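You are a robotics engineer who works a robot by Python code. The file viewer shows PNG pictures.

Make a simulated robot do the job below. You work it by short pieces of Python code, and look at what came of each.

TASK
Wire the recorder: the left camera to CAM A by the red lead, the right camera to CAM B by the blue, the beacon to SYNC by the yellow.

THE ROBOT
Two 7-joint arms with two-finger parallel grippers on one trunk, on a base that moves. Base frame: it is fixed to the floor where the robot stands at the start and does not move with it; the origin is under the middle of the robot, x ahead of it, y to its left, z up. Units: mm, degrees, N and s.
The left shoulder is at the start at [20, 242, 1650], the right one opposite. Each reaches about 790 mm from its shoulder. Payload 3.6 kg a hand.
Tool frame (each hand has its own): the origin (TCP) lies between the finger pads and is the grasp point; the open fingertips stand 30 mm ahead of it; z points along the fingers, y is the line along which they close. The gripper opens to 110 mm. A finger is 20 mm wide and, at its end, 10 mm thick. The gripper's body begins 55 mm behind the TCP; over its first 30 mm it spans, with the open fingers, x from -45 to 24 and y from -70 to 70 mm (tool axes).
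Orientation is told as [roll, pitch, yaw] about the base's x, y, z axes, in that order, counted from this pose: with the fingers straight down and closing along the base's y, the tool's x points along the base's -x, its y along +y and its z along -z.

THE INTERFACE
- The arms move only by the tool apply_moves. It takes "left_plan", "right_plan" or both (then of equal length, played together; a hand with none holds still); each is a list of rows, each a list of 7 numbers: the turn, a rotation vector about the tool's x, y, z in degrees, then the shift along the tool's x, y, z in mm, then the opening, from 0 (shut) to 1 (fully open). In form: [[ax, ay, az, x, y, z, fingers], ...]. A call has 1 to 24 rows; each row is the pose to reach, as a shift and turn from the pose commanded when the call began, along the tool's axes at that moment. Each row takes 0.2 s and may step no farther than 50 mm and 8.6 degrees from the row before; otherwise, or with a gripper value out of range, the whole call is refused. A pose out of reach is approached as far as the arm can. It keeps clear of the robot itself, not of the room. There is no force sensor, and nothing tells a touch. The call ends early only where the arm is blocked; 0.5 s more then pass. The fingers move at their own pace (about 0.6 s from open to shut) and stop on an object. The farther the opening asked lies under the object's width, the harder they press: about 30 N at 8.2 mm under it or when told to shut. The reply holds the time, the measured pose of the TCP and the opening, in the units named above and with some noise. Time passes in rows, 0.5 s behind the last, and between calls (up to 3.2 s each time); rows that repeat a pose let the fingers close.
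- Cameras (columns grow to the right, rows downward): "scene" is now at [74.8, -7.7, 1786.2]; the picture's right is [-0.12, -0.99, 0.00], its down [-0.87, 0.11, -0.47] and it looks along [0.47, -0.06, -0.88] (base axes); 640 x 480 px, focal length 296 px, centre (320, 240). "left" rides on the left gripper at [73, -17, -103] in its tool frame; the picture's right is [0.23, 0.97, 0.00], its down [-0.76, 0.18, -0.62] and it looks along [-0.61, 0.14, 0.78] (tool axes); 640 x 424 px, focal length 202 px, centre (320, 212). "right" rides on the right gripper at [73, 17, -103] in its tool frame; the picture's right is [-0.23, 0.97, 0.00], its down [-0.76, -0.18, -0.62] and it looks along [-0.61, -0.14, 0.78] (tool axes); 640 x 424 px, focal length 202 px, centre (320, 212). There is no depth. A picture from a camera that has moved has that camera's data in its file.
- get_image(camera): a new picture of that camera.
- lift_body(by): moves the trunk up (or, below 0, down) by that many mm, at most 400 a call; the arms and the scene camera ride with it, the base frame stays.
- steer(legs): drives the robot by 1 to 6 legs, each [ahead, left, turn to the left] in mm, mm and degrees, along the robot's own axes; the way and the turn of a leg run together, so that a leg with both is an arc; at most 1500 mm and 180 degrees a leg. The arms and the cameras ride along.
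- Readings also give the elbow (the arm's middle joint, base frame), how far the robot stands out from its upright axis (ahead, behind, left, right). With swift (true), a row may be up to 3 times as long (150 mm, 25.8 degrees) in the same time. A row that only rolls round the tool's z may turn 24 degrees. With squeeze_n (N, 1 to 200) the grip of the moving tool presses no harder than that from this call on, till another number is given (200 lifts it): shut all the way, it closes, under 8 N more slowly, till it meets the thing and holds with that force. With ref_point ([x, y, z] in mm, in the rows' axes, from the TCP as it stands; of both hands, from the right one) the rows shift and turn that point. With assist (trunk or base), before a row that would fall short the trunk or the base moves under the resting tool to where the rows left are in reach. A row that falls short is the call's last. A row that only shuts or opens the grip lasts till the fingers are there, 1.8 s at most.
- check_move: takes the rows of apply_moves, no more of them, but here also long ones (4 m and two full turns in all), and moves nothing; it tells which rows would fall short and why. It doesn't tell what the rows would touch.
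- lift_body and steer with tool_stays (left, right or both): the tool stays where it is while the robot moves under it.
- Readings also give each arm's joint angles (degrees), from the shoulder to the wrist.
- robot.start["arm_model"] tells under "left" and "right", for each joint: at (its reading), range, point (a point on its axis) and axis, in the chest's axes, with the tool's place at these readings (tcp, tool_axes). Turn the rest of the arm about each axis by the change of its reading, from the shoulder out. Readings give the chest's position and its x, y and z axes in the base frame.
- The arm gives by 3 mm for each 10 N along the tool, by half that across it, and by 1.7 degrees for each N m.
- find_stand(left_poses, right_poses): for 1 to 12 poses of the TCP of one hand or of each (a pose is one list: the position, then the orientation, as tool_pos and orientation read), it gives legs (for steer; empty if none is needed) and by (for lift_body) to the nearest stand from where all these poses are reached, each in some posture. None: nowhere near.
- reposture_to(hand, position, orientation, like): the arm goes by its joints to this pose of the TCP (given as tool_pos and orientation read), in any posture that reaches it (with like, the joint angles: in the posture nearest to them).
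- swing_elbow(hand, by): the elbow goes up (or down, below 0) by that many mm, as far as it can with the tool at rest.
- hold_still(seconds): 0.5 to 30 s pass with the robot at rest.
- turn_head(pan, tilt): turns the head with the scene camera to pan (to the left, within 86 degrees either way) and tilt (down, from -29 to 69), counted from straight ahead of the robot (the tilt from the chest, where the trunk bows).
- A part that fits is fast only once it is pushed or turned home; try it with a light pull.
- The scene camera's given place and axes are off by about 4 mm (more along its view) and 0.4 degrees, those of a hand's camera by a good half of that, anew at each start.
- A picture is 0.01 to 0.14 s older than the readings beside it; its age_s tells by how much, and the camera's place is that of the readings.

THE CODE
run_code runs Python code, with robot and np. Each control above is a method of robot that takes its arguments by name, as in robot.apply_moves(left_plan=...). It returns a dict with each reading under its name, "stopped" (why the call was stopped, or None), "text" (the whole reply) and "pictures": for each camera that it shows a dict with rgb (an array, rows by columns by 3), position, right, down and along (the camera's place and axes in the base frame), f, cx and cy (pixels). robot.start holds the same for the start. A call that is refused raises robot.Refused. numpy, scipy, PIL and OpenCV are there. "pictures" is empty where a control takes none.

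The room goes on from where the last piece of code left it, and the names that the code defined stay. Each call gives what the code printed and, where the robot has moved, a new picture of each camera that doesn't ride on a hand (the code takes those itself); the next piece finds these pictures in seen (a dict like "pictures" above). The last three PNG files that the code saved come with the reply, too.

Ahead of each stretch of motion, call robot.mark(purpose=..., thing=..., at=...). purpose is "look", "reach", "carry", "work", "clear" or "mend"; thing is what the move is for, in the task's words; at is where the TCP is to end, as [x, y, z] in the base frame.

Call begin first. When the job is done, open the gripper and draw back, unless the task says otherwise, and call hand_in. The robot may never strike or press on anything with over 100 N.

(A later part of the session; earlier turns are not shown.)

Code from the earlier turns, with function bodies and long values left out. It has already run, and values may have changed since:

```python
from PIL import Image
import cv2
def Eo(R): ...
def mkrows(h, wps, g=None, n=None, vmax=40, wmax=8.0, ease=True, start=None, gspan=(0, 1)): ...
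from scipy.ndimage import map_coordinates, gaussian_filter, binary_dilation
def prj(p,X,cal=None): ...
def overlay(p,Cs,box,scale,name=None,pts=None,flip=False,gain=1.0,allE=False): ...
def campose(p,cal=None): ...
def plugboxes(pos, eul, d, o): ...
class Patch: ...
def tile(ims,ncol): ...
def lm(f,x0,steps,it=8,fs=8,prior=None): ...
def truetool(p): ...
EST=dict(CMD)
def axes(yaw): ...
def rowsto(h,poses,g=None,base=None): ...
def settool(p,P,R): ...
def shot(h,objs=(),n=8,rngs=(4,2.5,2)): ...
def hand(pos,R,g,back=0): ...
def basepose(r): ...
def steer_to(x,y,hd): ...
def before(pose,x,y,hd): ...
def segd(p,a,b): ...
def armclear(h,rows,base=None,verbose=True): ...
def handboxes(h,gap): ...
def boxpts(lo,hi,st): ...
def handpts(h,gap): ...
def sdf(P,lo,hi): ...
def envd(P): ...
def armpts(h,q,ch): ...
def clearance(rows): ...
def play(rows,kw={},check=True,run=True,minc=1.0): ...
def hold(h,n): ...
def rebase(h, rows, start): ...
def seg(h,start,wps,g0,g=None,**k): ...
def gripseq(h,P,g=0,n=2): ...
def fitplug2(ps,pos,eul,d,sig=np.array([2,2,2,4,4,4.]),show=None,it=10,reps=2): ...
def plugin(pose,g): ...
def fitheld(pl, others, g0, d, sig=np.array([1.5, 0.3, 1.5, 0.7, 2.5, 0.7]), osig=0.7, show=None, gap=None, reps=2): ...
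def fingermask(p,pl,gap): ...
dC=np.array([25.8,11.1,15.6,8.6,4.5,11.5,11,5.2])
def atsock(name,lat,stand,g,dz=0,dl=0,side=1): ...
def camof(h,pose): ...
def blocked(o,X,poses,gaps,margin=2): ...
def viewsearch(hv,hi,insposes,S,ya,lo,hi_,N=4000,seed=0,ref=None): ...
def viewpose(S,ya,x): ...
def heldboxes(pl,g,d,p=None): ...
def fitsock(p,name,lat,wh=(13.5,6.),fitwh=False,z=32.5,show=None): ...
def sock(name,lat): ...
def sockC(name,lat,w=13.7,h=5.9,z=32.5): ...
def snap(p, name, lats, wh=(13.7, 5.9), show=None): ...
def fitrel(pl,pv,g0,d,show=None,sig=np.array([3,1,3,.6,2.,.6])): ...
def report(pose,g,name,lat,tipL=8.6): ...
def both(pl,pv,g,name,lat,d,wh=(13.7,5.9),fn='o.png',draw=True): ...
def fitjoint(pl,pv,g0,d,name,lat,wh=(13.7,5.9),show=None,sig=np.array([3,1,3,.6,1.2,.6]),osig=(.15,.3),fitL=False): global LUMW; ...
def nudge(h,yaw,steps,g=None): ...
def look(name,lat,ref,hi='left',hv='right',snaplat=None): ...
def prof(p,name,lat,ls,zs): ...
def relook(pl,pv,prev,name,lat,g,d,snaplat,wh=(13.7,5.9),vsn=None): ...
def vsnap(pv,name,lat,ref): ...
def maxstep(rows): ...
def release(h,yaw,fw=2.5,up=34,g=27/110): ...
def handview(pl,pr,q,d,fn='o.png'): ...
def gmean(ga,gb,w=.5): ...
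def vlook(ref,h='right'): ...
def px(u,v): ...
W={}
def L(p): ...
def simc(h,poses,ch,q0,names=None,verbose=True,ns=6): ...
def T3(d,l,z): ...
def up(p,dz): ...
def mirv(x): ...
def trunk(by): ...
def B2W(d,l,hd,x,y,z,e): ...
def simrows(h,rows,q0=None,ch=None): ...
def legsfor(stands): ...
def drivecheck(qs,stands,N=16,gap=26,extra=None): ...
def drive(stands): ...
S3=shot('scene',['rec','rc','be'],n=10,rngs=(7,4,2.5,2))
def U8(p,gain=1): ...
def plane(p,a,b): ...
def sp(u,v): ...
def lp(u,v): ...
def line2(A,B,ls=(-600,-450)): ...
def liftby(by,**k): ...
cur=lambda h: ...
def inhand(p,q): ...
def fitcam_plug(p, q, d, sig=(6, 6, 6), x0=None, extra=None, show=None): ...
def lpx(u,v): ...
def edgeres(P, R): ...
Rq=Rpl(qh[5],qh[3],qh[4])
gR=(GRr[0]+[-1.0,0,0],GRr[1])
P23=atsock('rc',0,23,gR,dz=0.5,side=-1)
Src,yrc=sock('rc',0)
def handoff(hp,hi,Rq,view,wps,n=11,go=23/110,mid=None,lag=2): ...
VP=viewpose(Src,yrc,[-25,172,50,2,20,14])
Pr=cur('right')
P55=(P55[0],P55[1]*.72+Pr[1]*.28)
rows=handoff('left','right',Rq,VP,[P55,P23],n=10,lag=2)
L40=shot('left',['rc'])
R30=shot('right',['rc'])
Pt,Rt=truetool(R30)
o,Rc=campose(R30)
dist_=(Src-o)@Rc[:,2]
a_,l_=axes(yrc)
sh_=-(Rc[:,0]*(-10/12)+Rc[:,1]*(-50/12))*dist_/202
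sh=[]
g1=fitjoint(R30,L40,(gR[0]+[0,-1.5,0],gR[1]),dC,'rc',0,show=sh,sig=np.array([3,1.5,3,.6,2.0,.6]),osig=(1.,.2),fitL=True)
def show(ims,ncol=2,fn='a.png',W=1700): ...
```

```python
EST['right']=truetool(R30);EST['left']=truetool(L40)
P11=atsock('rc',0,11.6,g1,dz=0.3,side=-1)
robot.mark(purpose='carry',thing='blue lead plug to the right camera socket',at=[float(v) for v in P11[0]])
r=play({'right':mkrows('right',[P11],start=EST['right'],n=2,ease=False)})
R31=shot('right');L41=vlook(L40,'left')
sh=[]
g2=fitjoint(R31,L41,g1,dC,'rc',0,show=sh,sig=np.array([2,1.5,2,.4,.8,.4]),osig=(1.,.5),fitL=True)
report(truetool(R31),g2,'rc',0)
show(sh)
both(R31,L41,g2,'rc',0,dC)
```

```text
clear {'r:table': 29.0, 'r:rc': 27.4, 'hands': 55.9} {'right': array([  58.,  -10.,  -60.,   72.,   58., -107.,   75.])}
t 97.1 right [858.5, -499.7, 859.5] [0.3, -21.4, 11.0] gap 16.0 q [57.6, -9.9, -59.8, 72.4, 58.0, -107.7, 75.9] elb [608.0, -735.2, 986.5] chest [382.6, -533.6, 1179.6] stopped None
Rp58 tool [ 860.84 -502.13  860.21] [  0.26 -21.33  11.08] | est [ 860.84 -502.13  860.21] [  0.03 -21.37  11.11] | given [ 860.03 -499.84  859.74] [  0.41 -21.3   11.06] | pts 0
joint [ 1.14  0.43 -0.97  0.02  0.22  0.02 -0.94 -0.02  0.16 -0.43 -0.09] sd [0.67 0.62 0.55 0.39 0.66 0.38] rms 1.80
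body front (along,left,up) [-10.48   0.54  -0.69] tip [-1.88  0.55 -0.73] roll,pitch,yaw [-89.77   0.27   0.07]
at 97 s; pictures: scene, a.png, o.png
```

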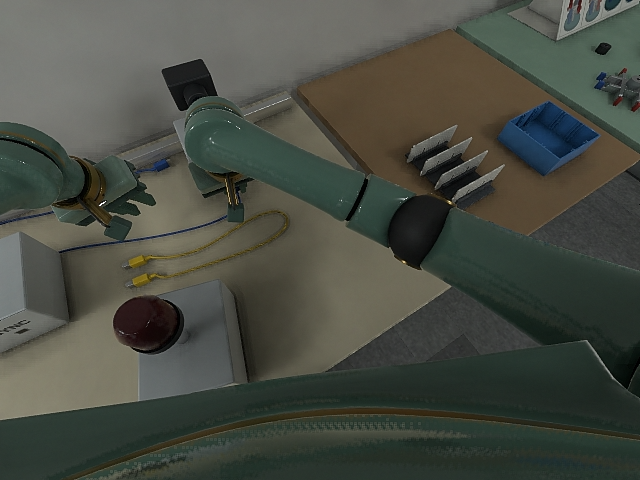

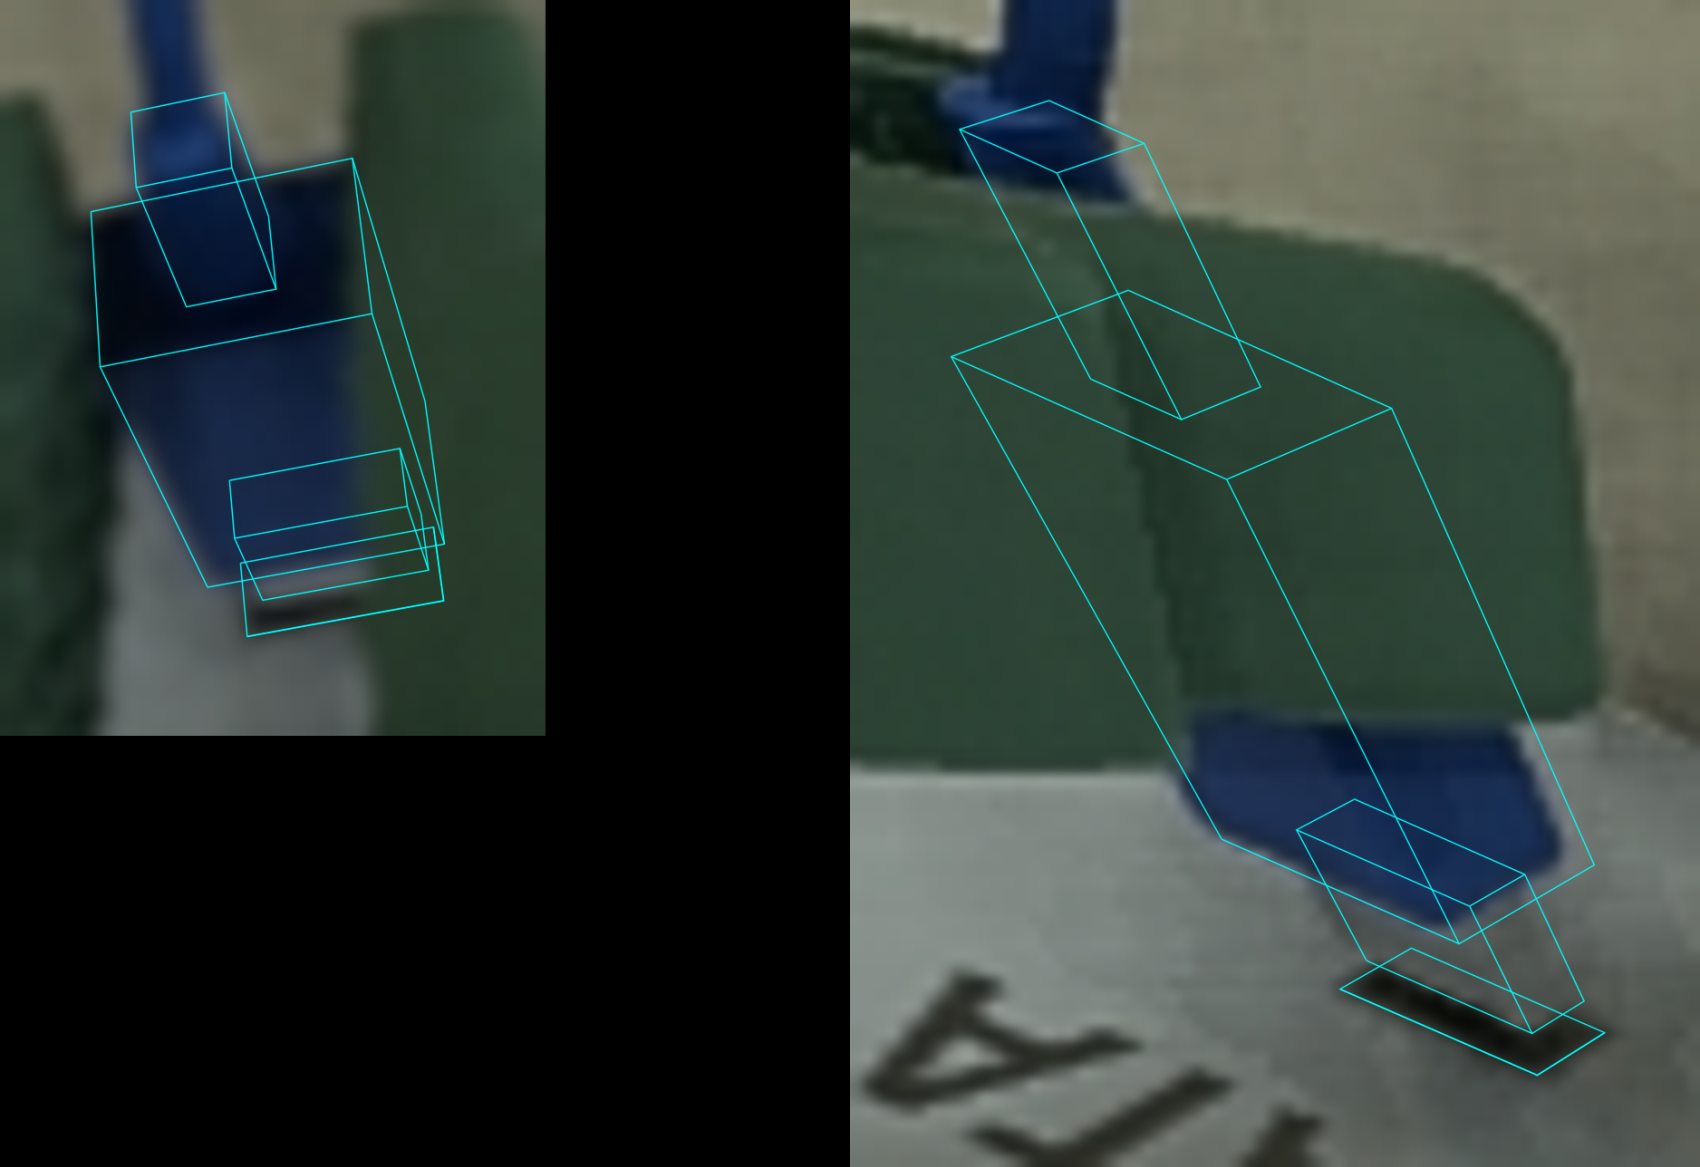

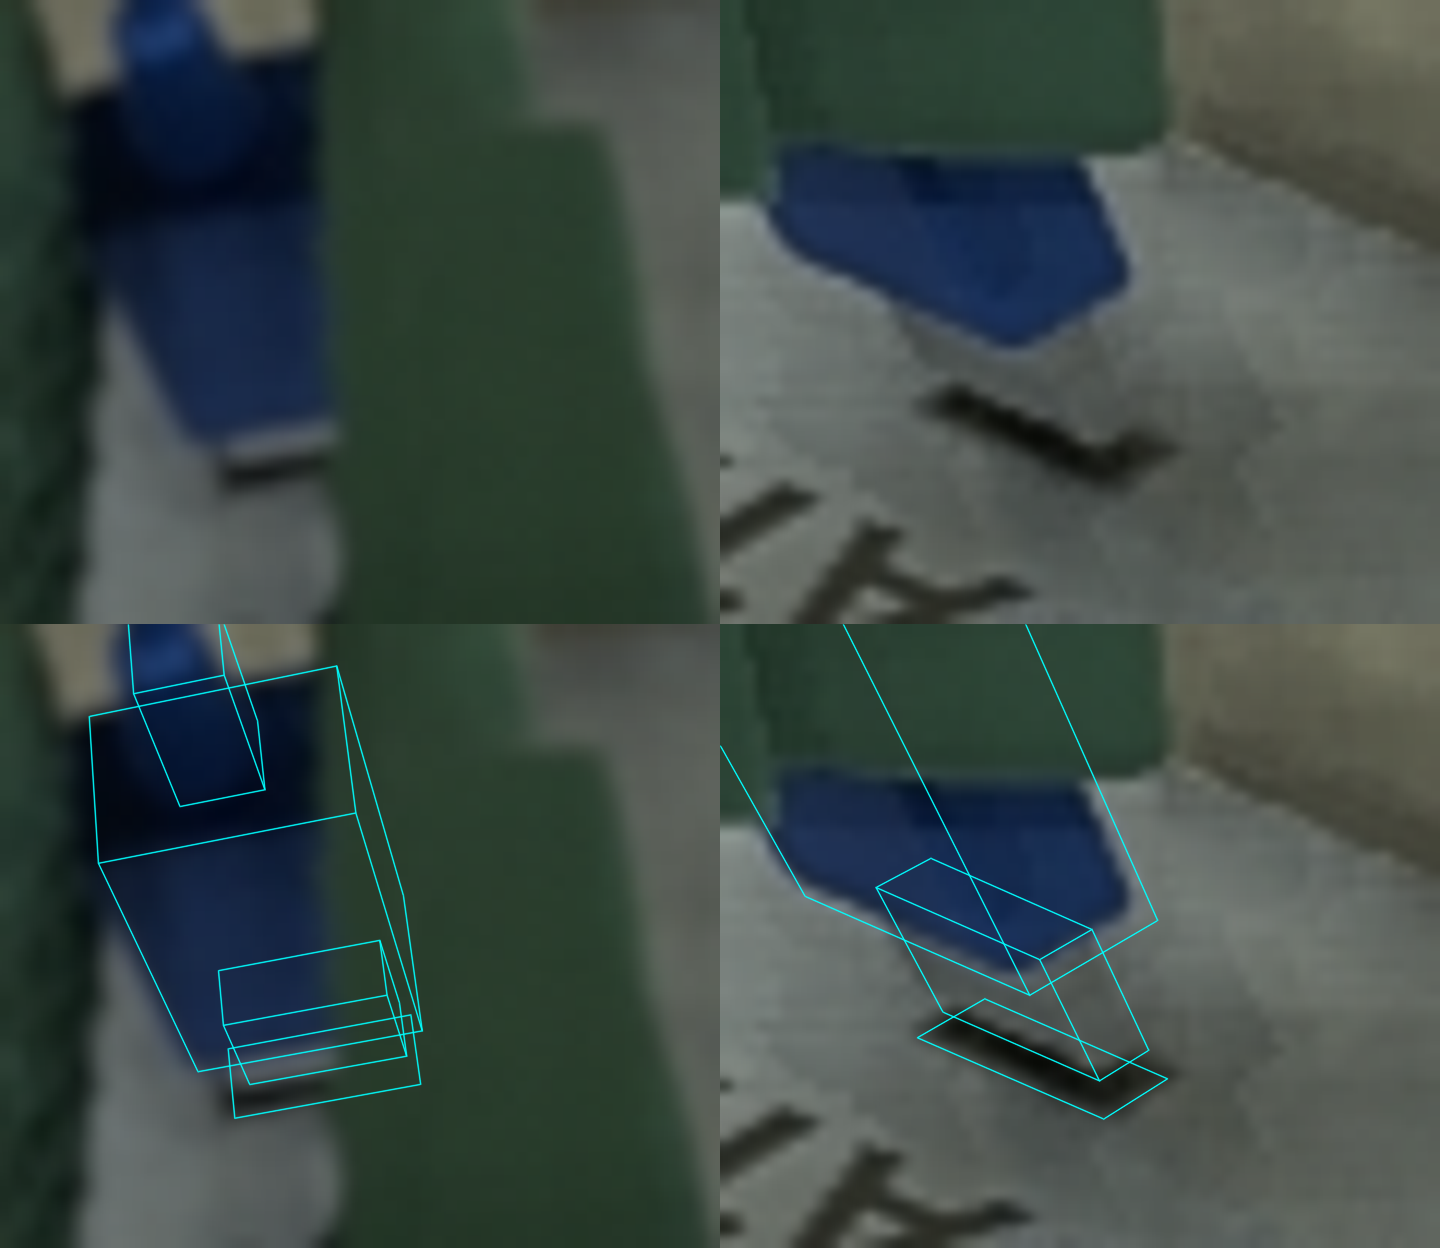

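```python
def fingermask(p,pl,gap):
    a=gaussian_filter(p['rgbf'],(.5,.5,0));g=((a[...,1]-a[...,0])>.13*a[...,1]+.5)&(a[...,1]>a[...,2])
    g=cv2.morphologyEx(g.astype(np.uint8),cv2.MORPH_OPEN,np.ones((2,2)))>0
    return ~binary_dilation(g,iterations=1)
sh=[]
g1=fitjoint(R30,L40,g1,dC,'rc',0,sig=np.array([3,1.5,3,.6,2.0,.6]),osig=(1.,.2),fitL=True)
report(truetool(R30),g1,'rc',0)
g2=fitjoint(R31,L41,g1,dC,'rc',0,show=sh,sig=np.array([2,1.5,2,.4,.8,.4]),osig=(1.,.3),fitL=True)
report(truetool(R31),g2,'rc',0)
print(g1[0],Eo(g1[1]),g2[0],Eo(g2[1]))
show(sh)
```

```text
joint [-0.69  0.18  0.06  0.42  1.6   0.31 -0.33 -0.17  0.07 -0.06  0.53] sd [0.18 0.23 0.2  0.46 0.3  0.29] rms 4.57
body front (along,left,up) [-22.2   -0.17   1.16] tip [-13.6   -0.16   1.01] roll,pitch,yaw [-89.53   1.03   0.03]
joint [-0.07  0.57 -0.01  0.01 -0.1  -0.04 -0.91  0.07 -0.09 -0.26  0.43] sd [0.25 0.24 0.23 0.36 0.28 0.26] rms 4.32
body front (along,left,up) [-12.38   0.87   0.33] tip [-3.79  0.92  0.1 ] roll,pitch,yaw [-89.37   1.54   0.33]
[-34.52 -21.01   0.26] [ 89.58   0.01 -22.97] [-34.41 -21.08  -0.33] [ 89.59  -0.03 -22.87]
at 97 s; pictures: a.png
```

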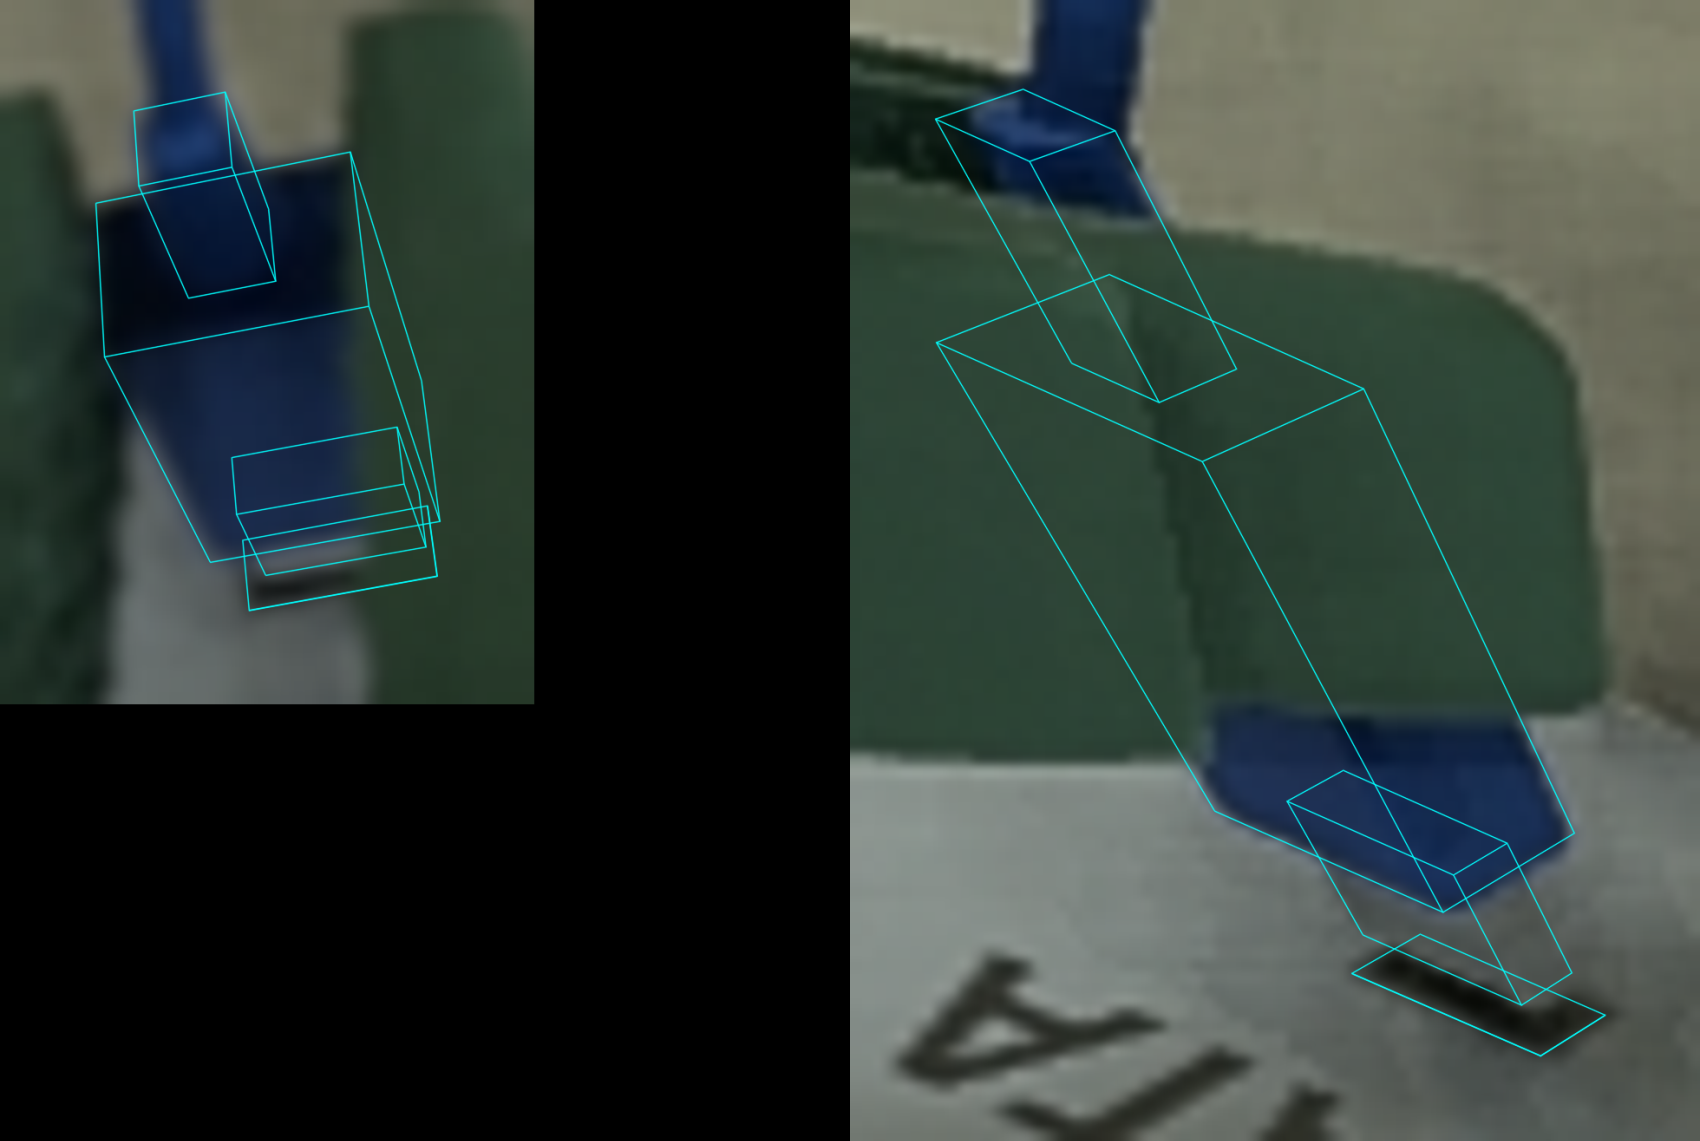

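```python
EST['right']=truetool(R31)
gD=gmean(g2,(g2[0],gmean(g1,gR)[1]),.4)
poses=[atsock('rc',0,s,gD,dz=dz,dl=dl,side=-1) for s,dz,dl in [(10.8,.2,0),(7,.3,0),(2,.3,-.1)]]
robot.mark(purpose='work',thing='blue lead plug into the right camera socket',at=[float(v) for v in poses[-1][0]])
r=play({'right':rowsto('right',poses)})
R32=shot('right');L42=shot('left',['rc'])
sh=[]
g3=fitjoint(R32,L42,gD,dC,'rc',0,show=sh,sig=np.array([5,1.,1.5,.4,.8,.4]),osig=(2.,.3))
report(truetool(R32),g3,'rc',0)
both(R32,L42,g3,'rc',0,dC)
```

```text
clear {'r:table': 27.9, 'r:rc': 17.1, 'hands': 55.7} {'right': array([  59.,  -10.,  -61.,   69.,   56., -104.,   74.])}
t 98.2 right [864.6, -498.3, 857.6] [-0.6, -22.5, 10.9] gap 16.0 q [58.3, -10.6, -60.5, 70.2, 56.0, -105.6, 75.2] elb [612.1, -728.7, 992.1] chest [380.1, -533.3, 1178.7] stopped None
Rp59 tool [ 870.57 -500.8   859.27] [ -0.42 -22.55  10.92] | est [ 870.57 -500.8   859.27] [ -0.34 -22.71  11.  ] | given [ 865.49 -498.42  857.51] [ -0.48 -22.45  10.86] | pts 0
Lp60 tool [ 849.16 -332.85  887.58] [-14.97 -19.42  18.19] | est [ 848.84 -332.39  887.44] [-14.85 -19.35  18.13] | given [ 846.42 -329.53  889.43] [-14.78 -19.52  18.19] | pts 196
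joint [-3.09  0.55 -0.68  0.05  0.73  0.07 -0.58  2.    0.01  0.42  0.  ] sd [0.36 0.41 0.39 0.38 0.4  0.31] rms 3.90
body front (along,left,up) [-5.15  0.36 -0.48] tip [ 3.45  0.35 -0.61] roll,pitch,yaw [-90.03   0.9   -0.04]
at 98 s; pictures: scene, o.png
```

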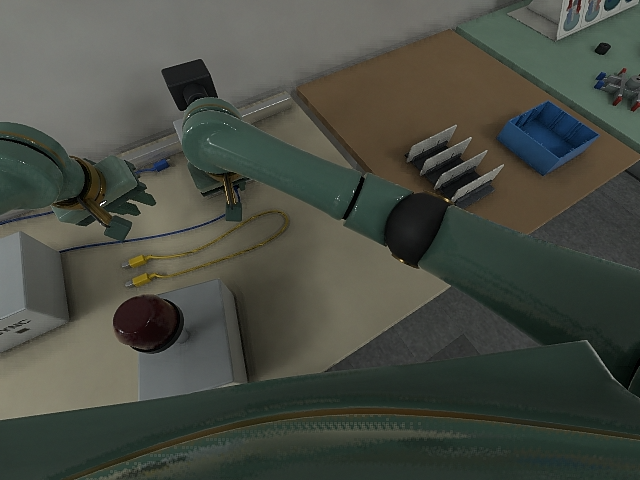

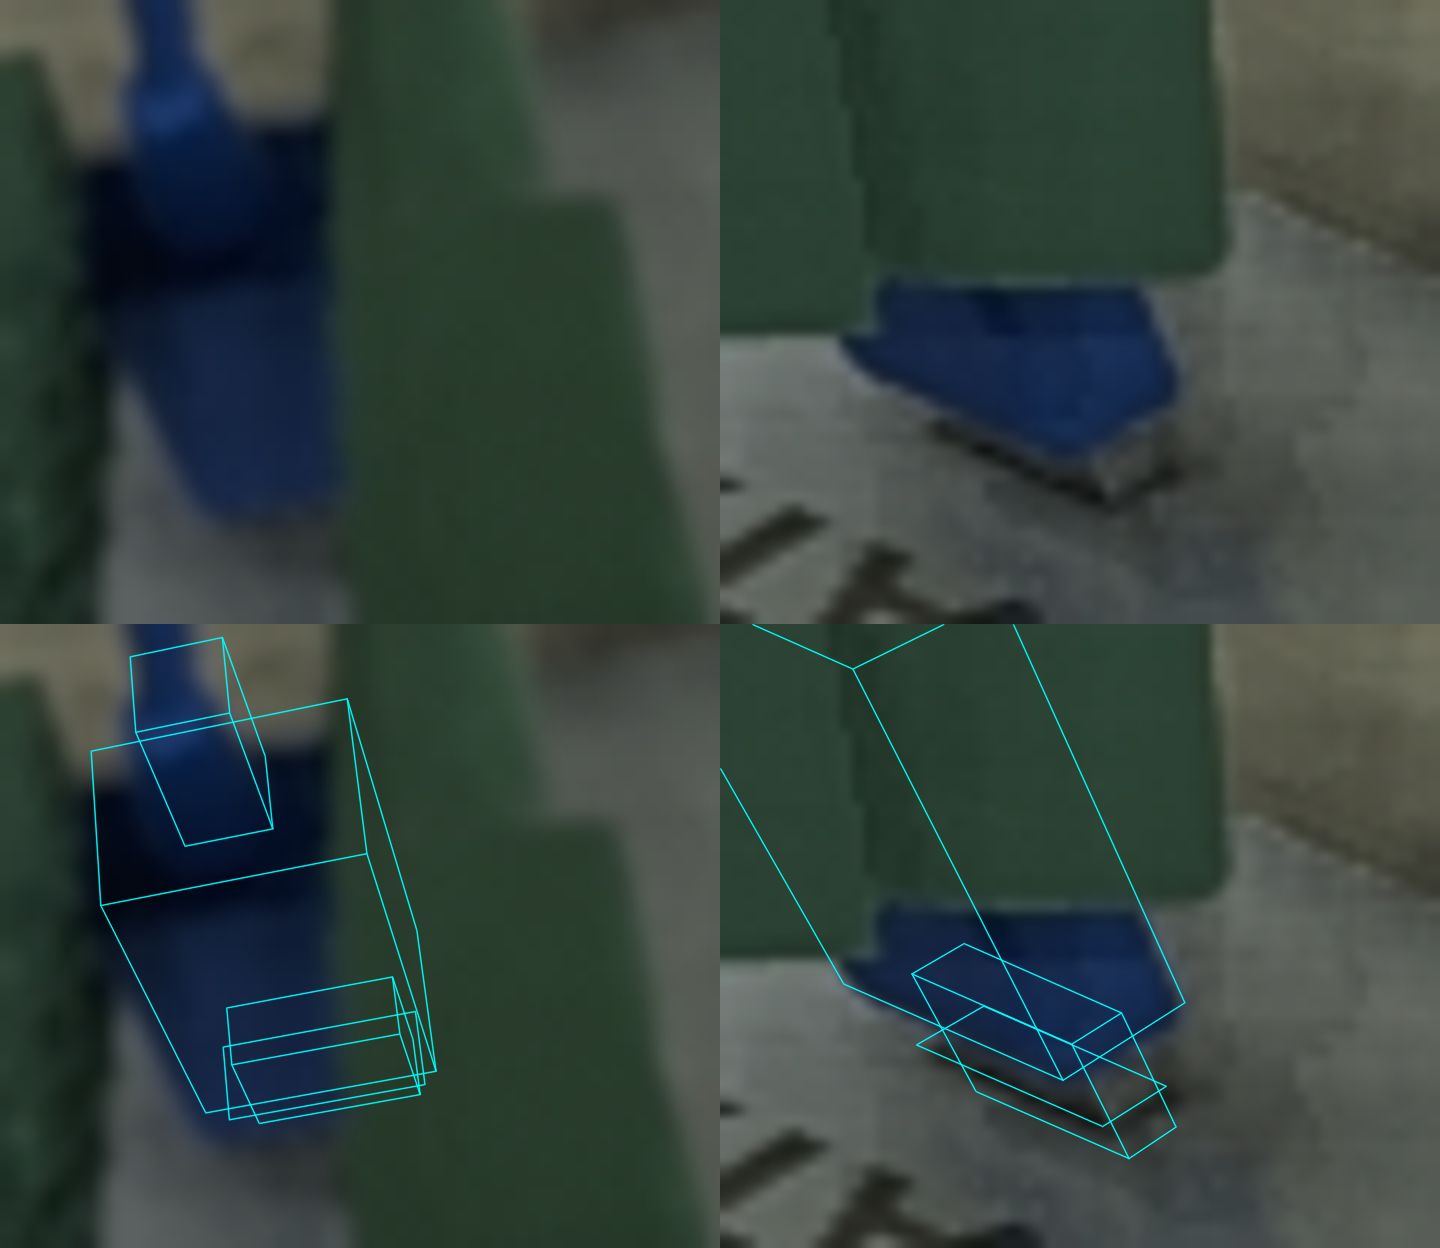

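```python
Pend=EST['right'][0]+a_*9.3
robot.mark(purpose='work',thing='blue lead plug pressed home in the right camera socket',at=[float(v) for v in Pend])
r=play({'right':nudge('right',yrc,[(3,0,0),(6,0,0),(9.3,0,0)])})
R33=shot('right');L43=shot('left',['rc'])
def sidefit(pv,name,lat,d,roll,x0=(-1,0,0),wh=(13.7,5.9),show_=None,sig=(4,.4,.4)):
    # plug in a socket seen from the side only: depth, with the plug kept near the socket's axis
    s,y=sock(name,lat);a,l=axes(y);x=np.array(x0,float);o=campose(pv)[0];dd=d.copy()
    def B(x):
        dd[3]=max(.05,-x[0]);return plugboxes(s+a*x[0]+l*x[1]+[0,0,x[2]],[roll,0,y],dd,o)
    for rep in range(3):
        pt=Patch(pv,B(x),SS=3,margin=3,extra=fingermask(pv,None,0))
        x,rr,sd=lm(lambda x:pt.res(B(x)),x,[.05]*3,it=10,fs=5,prior=lambda x:(x-[x0[0],0,0])/np.array(sig)*3)
    print('side fit: body front (along,left,up)',x,'sd',sd)
    c=prj(pv,s).astype(int);bb=(c[0]-30,c[1]-34,c[0]+30,c[1]+18)
    if show_ is not None: show_+= [overlay(pv,[],bb,12,gain=1.8),overlay(pv,B(x),bb,12,gain=1.8)]
    return x
sh=[]
sidefit(L42,'rc',0,dC,-90,x0=(-5,0,0),show_=sh);sidefit(L43,'rc',0,dC,-90,show_=sh)
show(sh)
```

```text
clear {'r:table': 28.0, 'r:rc': 7.8, 'hands': 55.8} {'right': array([  60.,  -12.,  -60.,   65.,   55., -102.,   72.])}
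t 99.3 right [871.9, -496.7, 859.2] [-0.5, -22.0, 10.9] gap 16.0 q [59.5, -11.7, -60.1, 66.9, 56.0, -104.0, 73.4] elb [615.6, -723.3, 997.0] chest [380.1, -533.5, 1177.3] stopped None
Rp61 tool [ 879.7  -499.02  859.27] [ -0.46 -22.26  11.02] | est [ 879.7  -499.02  859.27] [ -0.34 -22.71  11.  ] | given [ 874.13 -496.93  859.01] [ -0.54 -21.95  11.03] | pts 0
Lp62 tool [ 846.85 -332.94  887.53] [-15.06 -19.43  18.14] | est [ 848.84 -332.39  887.44] [-14.85 -19.35  18.13] | given [ 847.17 -330.61  889.43] [-14.84 -19.56  18.3 ] | pts 195
side fit: body front (along,left,up) [-4.59  0.07 -0.07] sd [0.18 0.12 0.11]
side fit: body front (along,left,up) [ 0.87  0.06 -0.06] sd [0.26 0.12 0.12]
at 99 s; pictures: scene, a.png
```

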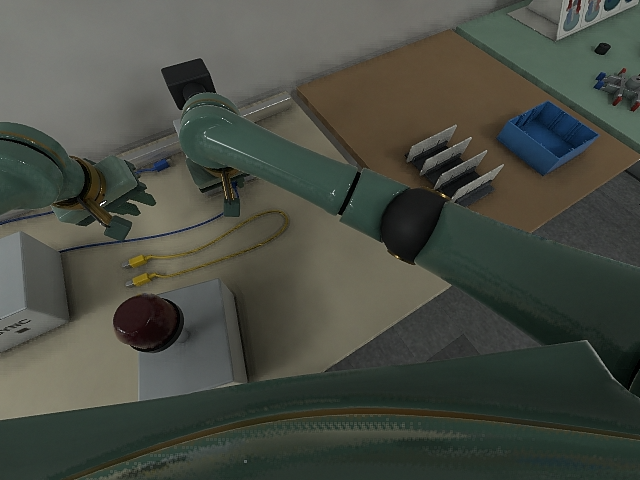

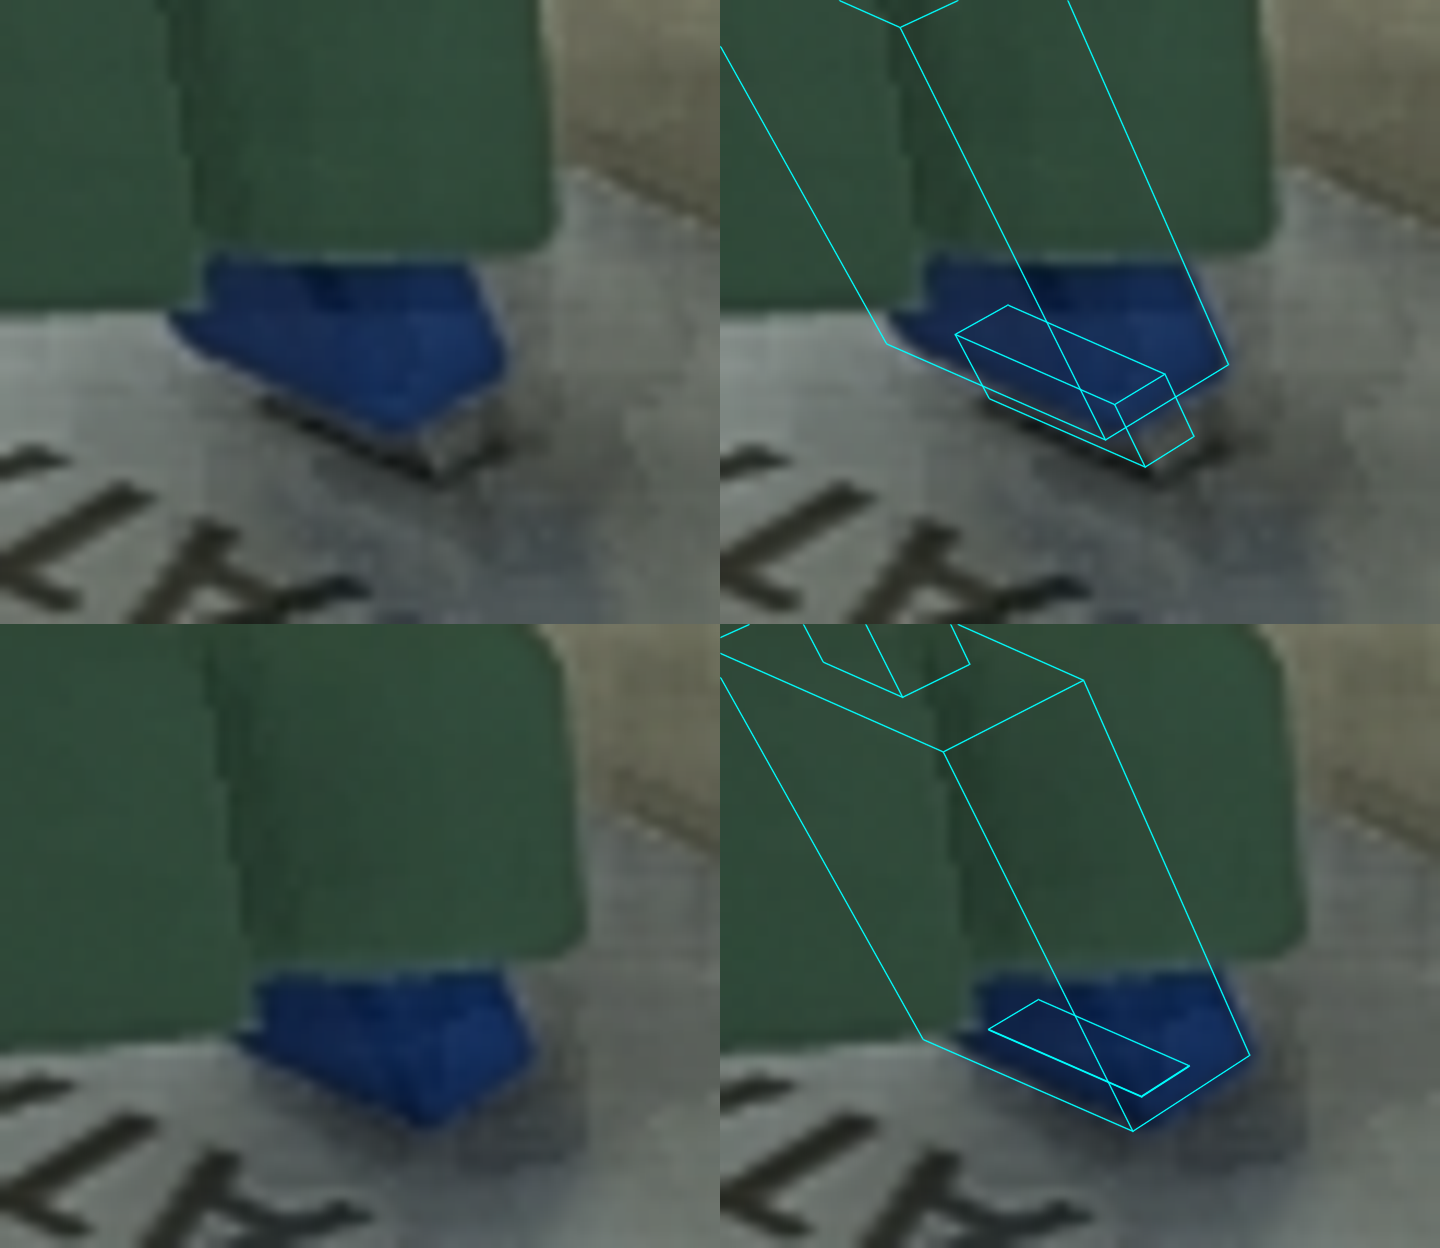

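```python
Pend=EST['right'][0]-a_*8.7
robot.mark(purpose='work',thing='light pull on the blue plug in the right camera',at=[float(v) for v in Pend])
r=play({'right':nudge('right',yrc,[(-4.5,0,0),(-8.7,0,0)])})
R34=shot('right');L44=shot('left',['rc'])
sh=[]
sidefit(L43,'rc',0,dC,-90,show_=sh);sidefit(L44,'rc',0,dC,-90,show_=sh)
show(sh)
ims=[]
for p in (R33,R34): ims.append(cv2.resize(U8(p,1.8)[160:260,270:360],None,fx=8,fy=8,interpolation=cv2.INTER_CUBIC))
show(ims,fn='b.png')
```

```text
clear {'r:table': 28.0, 'r:rc': 12.3, 'hands': 55.8} {'right': array([  59.,  -11.,  -60.,   69.,   56., -104.,   74.])}
t 99.9 right [872.6, -496.8, 858.2] [-0.6, -23.1, 11.0] gap 16.0 q [58.5, -10.9, -60.5, 69.4, 54.9, -104.3, 74.5] elb [612.3, -729.8, 989.8] chest [382.7, -532.7, 1178.6] stopped None
Rp63 tool [ 871.16 -500.68  859.27] [ -0.5  -22.95  10.94] | est [ 871.16 -500.68  859.27] [ -0.34 -22.71  11.  ] | given [ 872.48 -496.04  857.99] [ -0.6  -23.11  10.9 ] | pts 0
Lp64 tool [ 849.02 -332.36  886.37] [-14.97 -19.28  18.18] | est [ 848.84 -332.39  887.44] [-14.85 -19.35  18.13] | given [ 849.58 -330.88  888.28] [-14.8  -19.32  18.22] | pts 208
side fit: body front (along,left,up) [ 0.87  0.06 -0.06] sd [0.26 0.12 0.12]
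side fit: body front (along,left,up) [ 0.16  0.09 -0.1 ] sd [0.23 0.12 0.12]
at 100 s; pictures: scene, a.png, b.png
```

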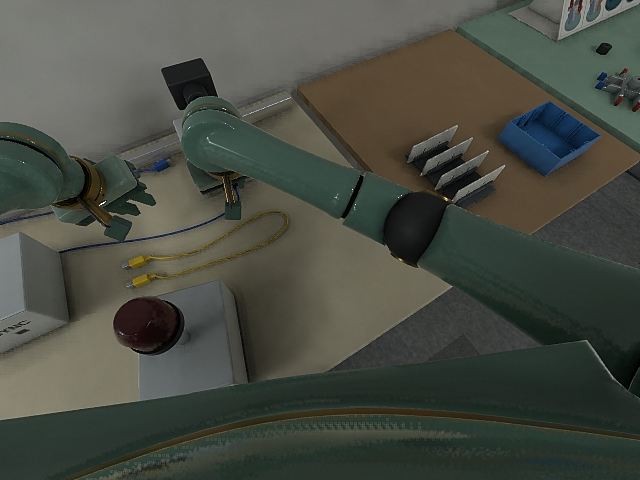

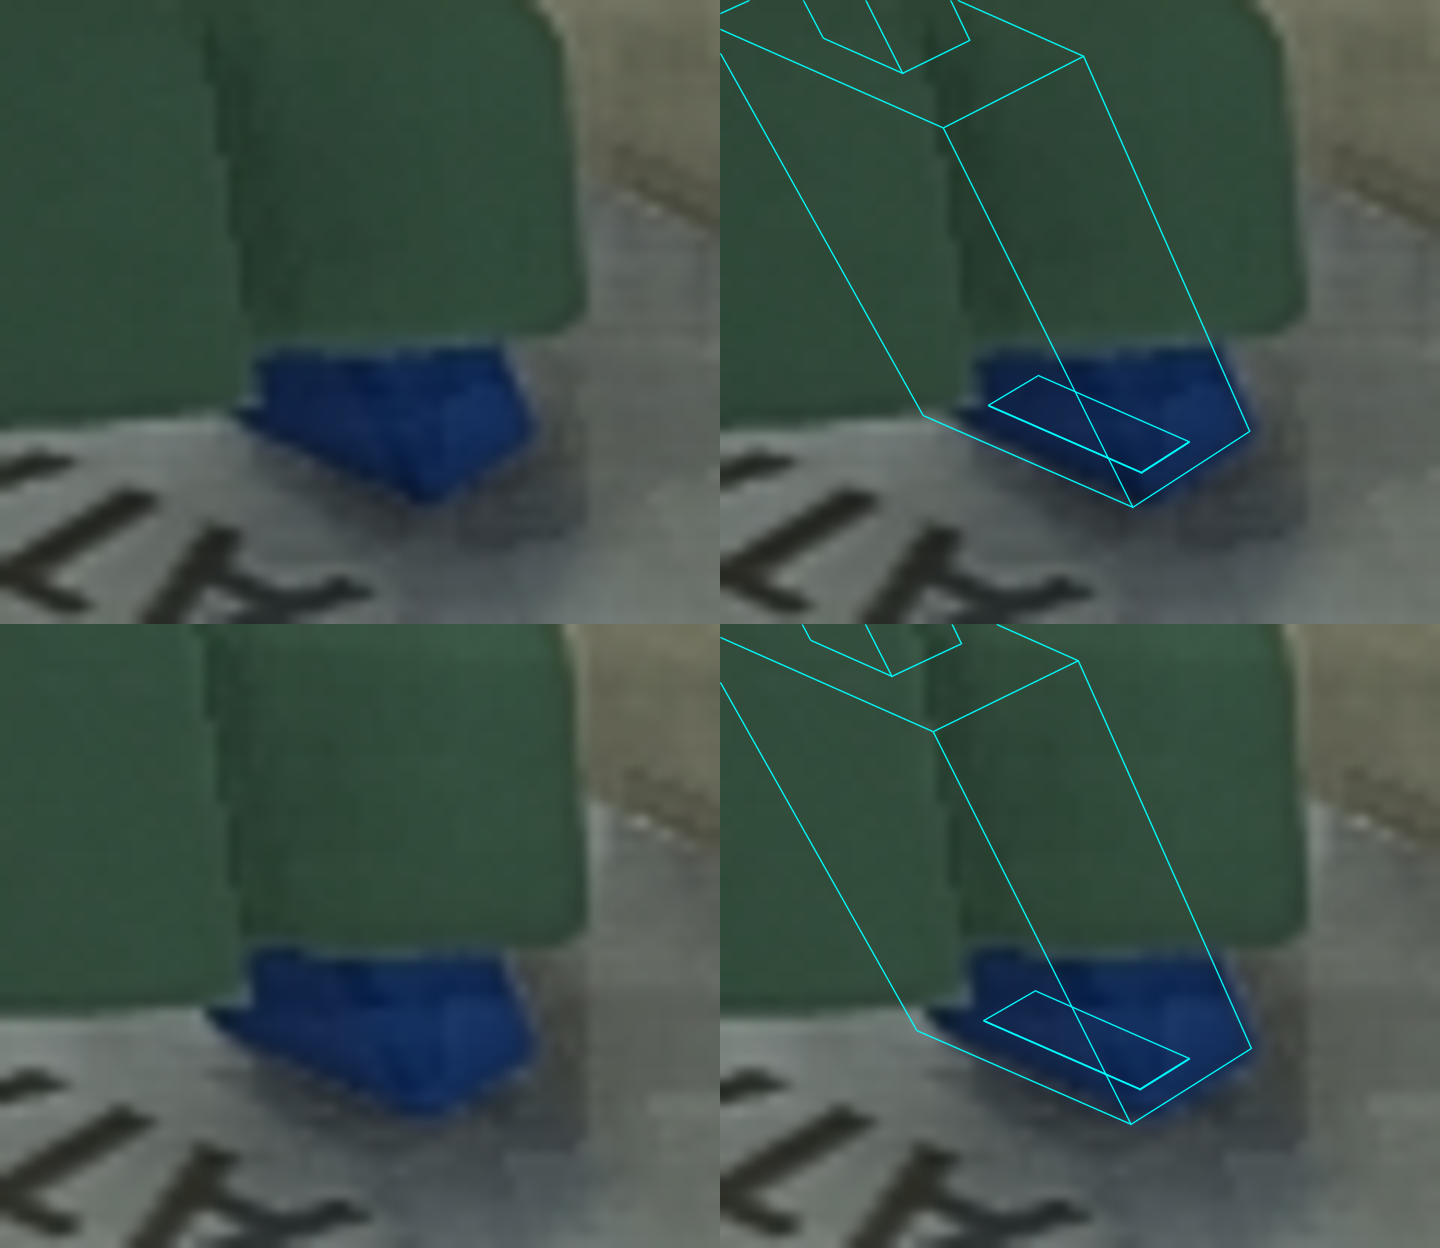

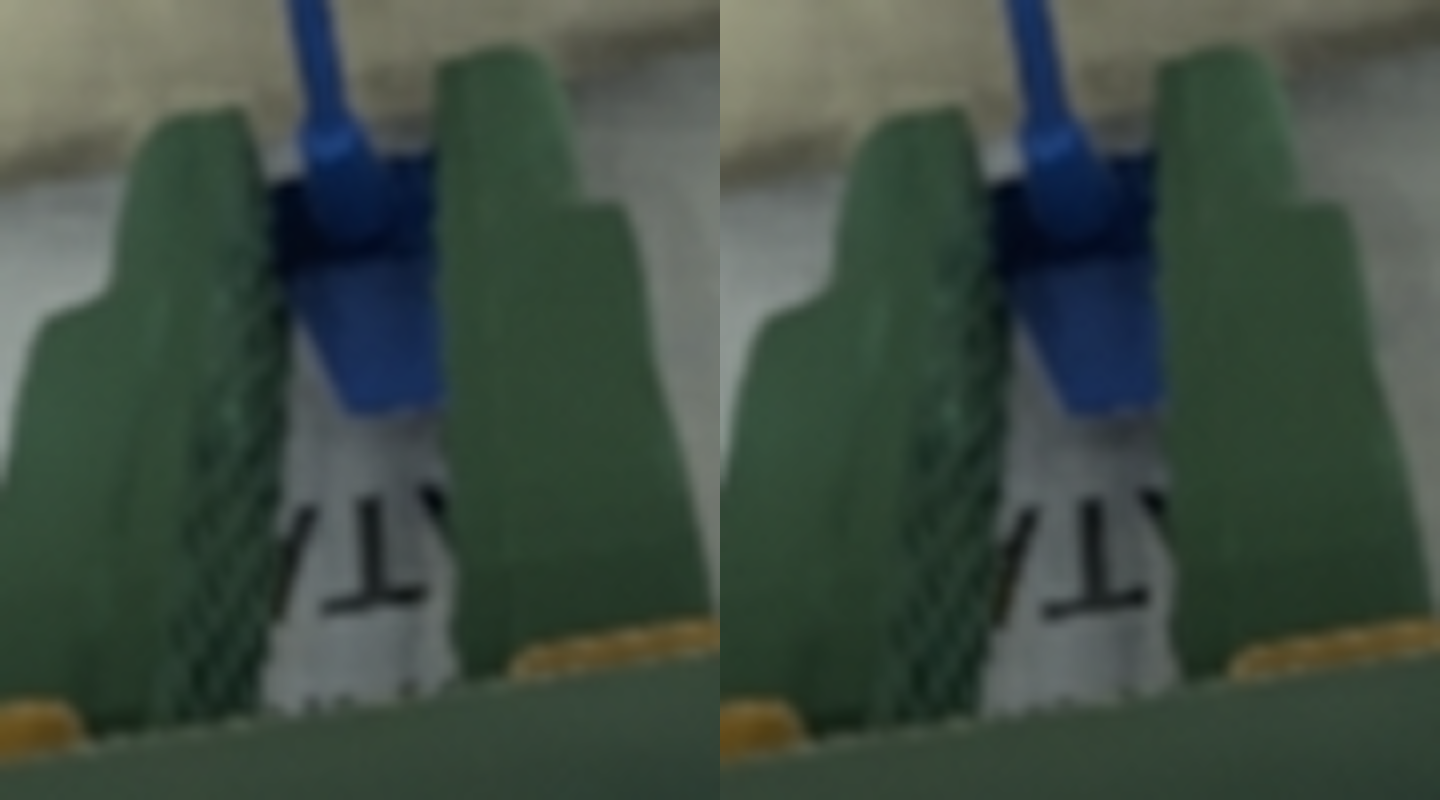

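```python
sh=[]
dY=dC.copy();dY[3]=13;dY[4]=7.5;dY[5]=11.5;dY[1]=14;dY[2]=18
S5=shot('scene',['rec','rc','be'],n=10,rngs=(6,4,2.5,2))
def fitplugN(ps,q,d,free=(0,1,2,3,4,5),fitd=(),sig=None,show=None,reps=3,it=8,scale=7):
    q=np.array(q,float);d=np.array(d,float);free=list(free);fitd=list(fitd)
    x=np.r_[q[free],d[fitd]];x00=x.copy();sig=np.full(len(x),4.) if sig is None else np.array(sig,float)
    def B(x,p):
        qq=q.copy();qq[free]=x[:len(free)];dd=d.copy();dd[fitd]=x[len(free):];return plugboxes(qq[:3],qq[3:],dd,campose(p)[0])
    for rep in range(reps):
        PT=[Patch(p,B(x,p),SS=2,margin=5 if rep==0 else 3) for p in ps]
        x,rr,sd=lm(lambda x:np.concatenate([pt.res(B(x,pt.p)) for pt in PT]),x,[.05 if i<3 else .2 for i in free]+[.05]*len(fitd),it=it,fs=5,prior=lambda x:(x-x00)/sig)
    if show is not None:
        for pt in PT: show.append(overlay(pt.p,B(x,pt.p),pt.box,scale,gain=1.2))
    q[free]=x[:len(free)];d[fitd]=x[len(free):]
    print('plug',q,'d',d,'sd',sd,'rms %.2f'%rr.std());return q,d
show([overlay(L44,[],(390,0,600,140),8,gain=1.2)],1,fn='b.png')
qyf=np.r_[W['yf_f'][:2],808.5,0,0,100.]
qyf,dY1=fitplugN([L44,S5,S3],qyf,dY,free=(0,1,2,5),fitd=(0,1,2,3,4,5),show=sh,reps=4)
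show(sh,3)
```

```text
plug [ 778.21 -285.51  803.54    0.      0.     98.9 ] d [25.69 12.73 10.63 13.14  8.32 10.61 11.    5.2 ] sd [0.08 0.14 0.31 0.12 0.09 0.07 0.25 0.22 0.2  0.47] rms 4.45
at 100 s; pictures: b.png, a.png
```

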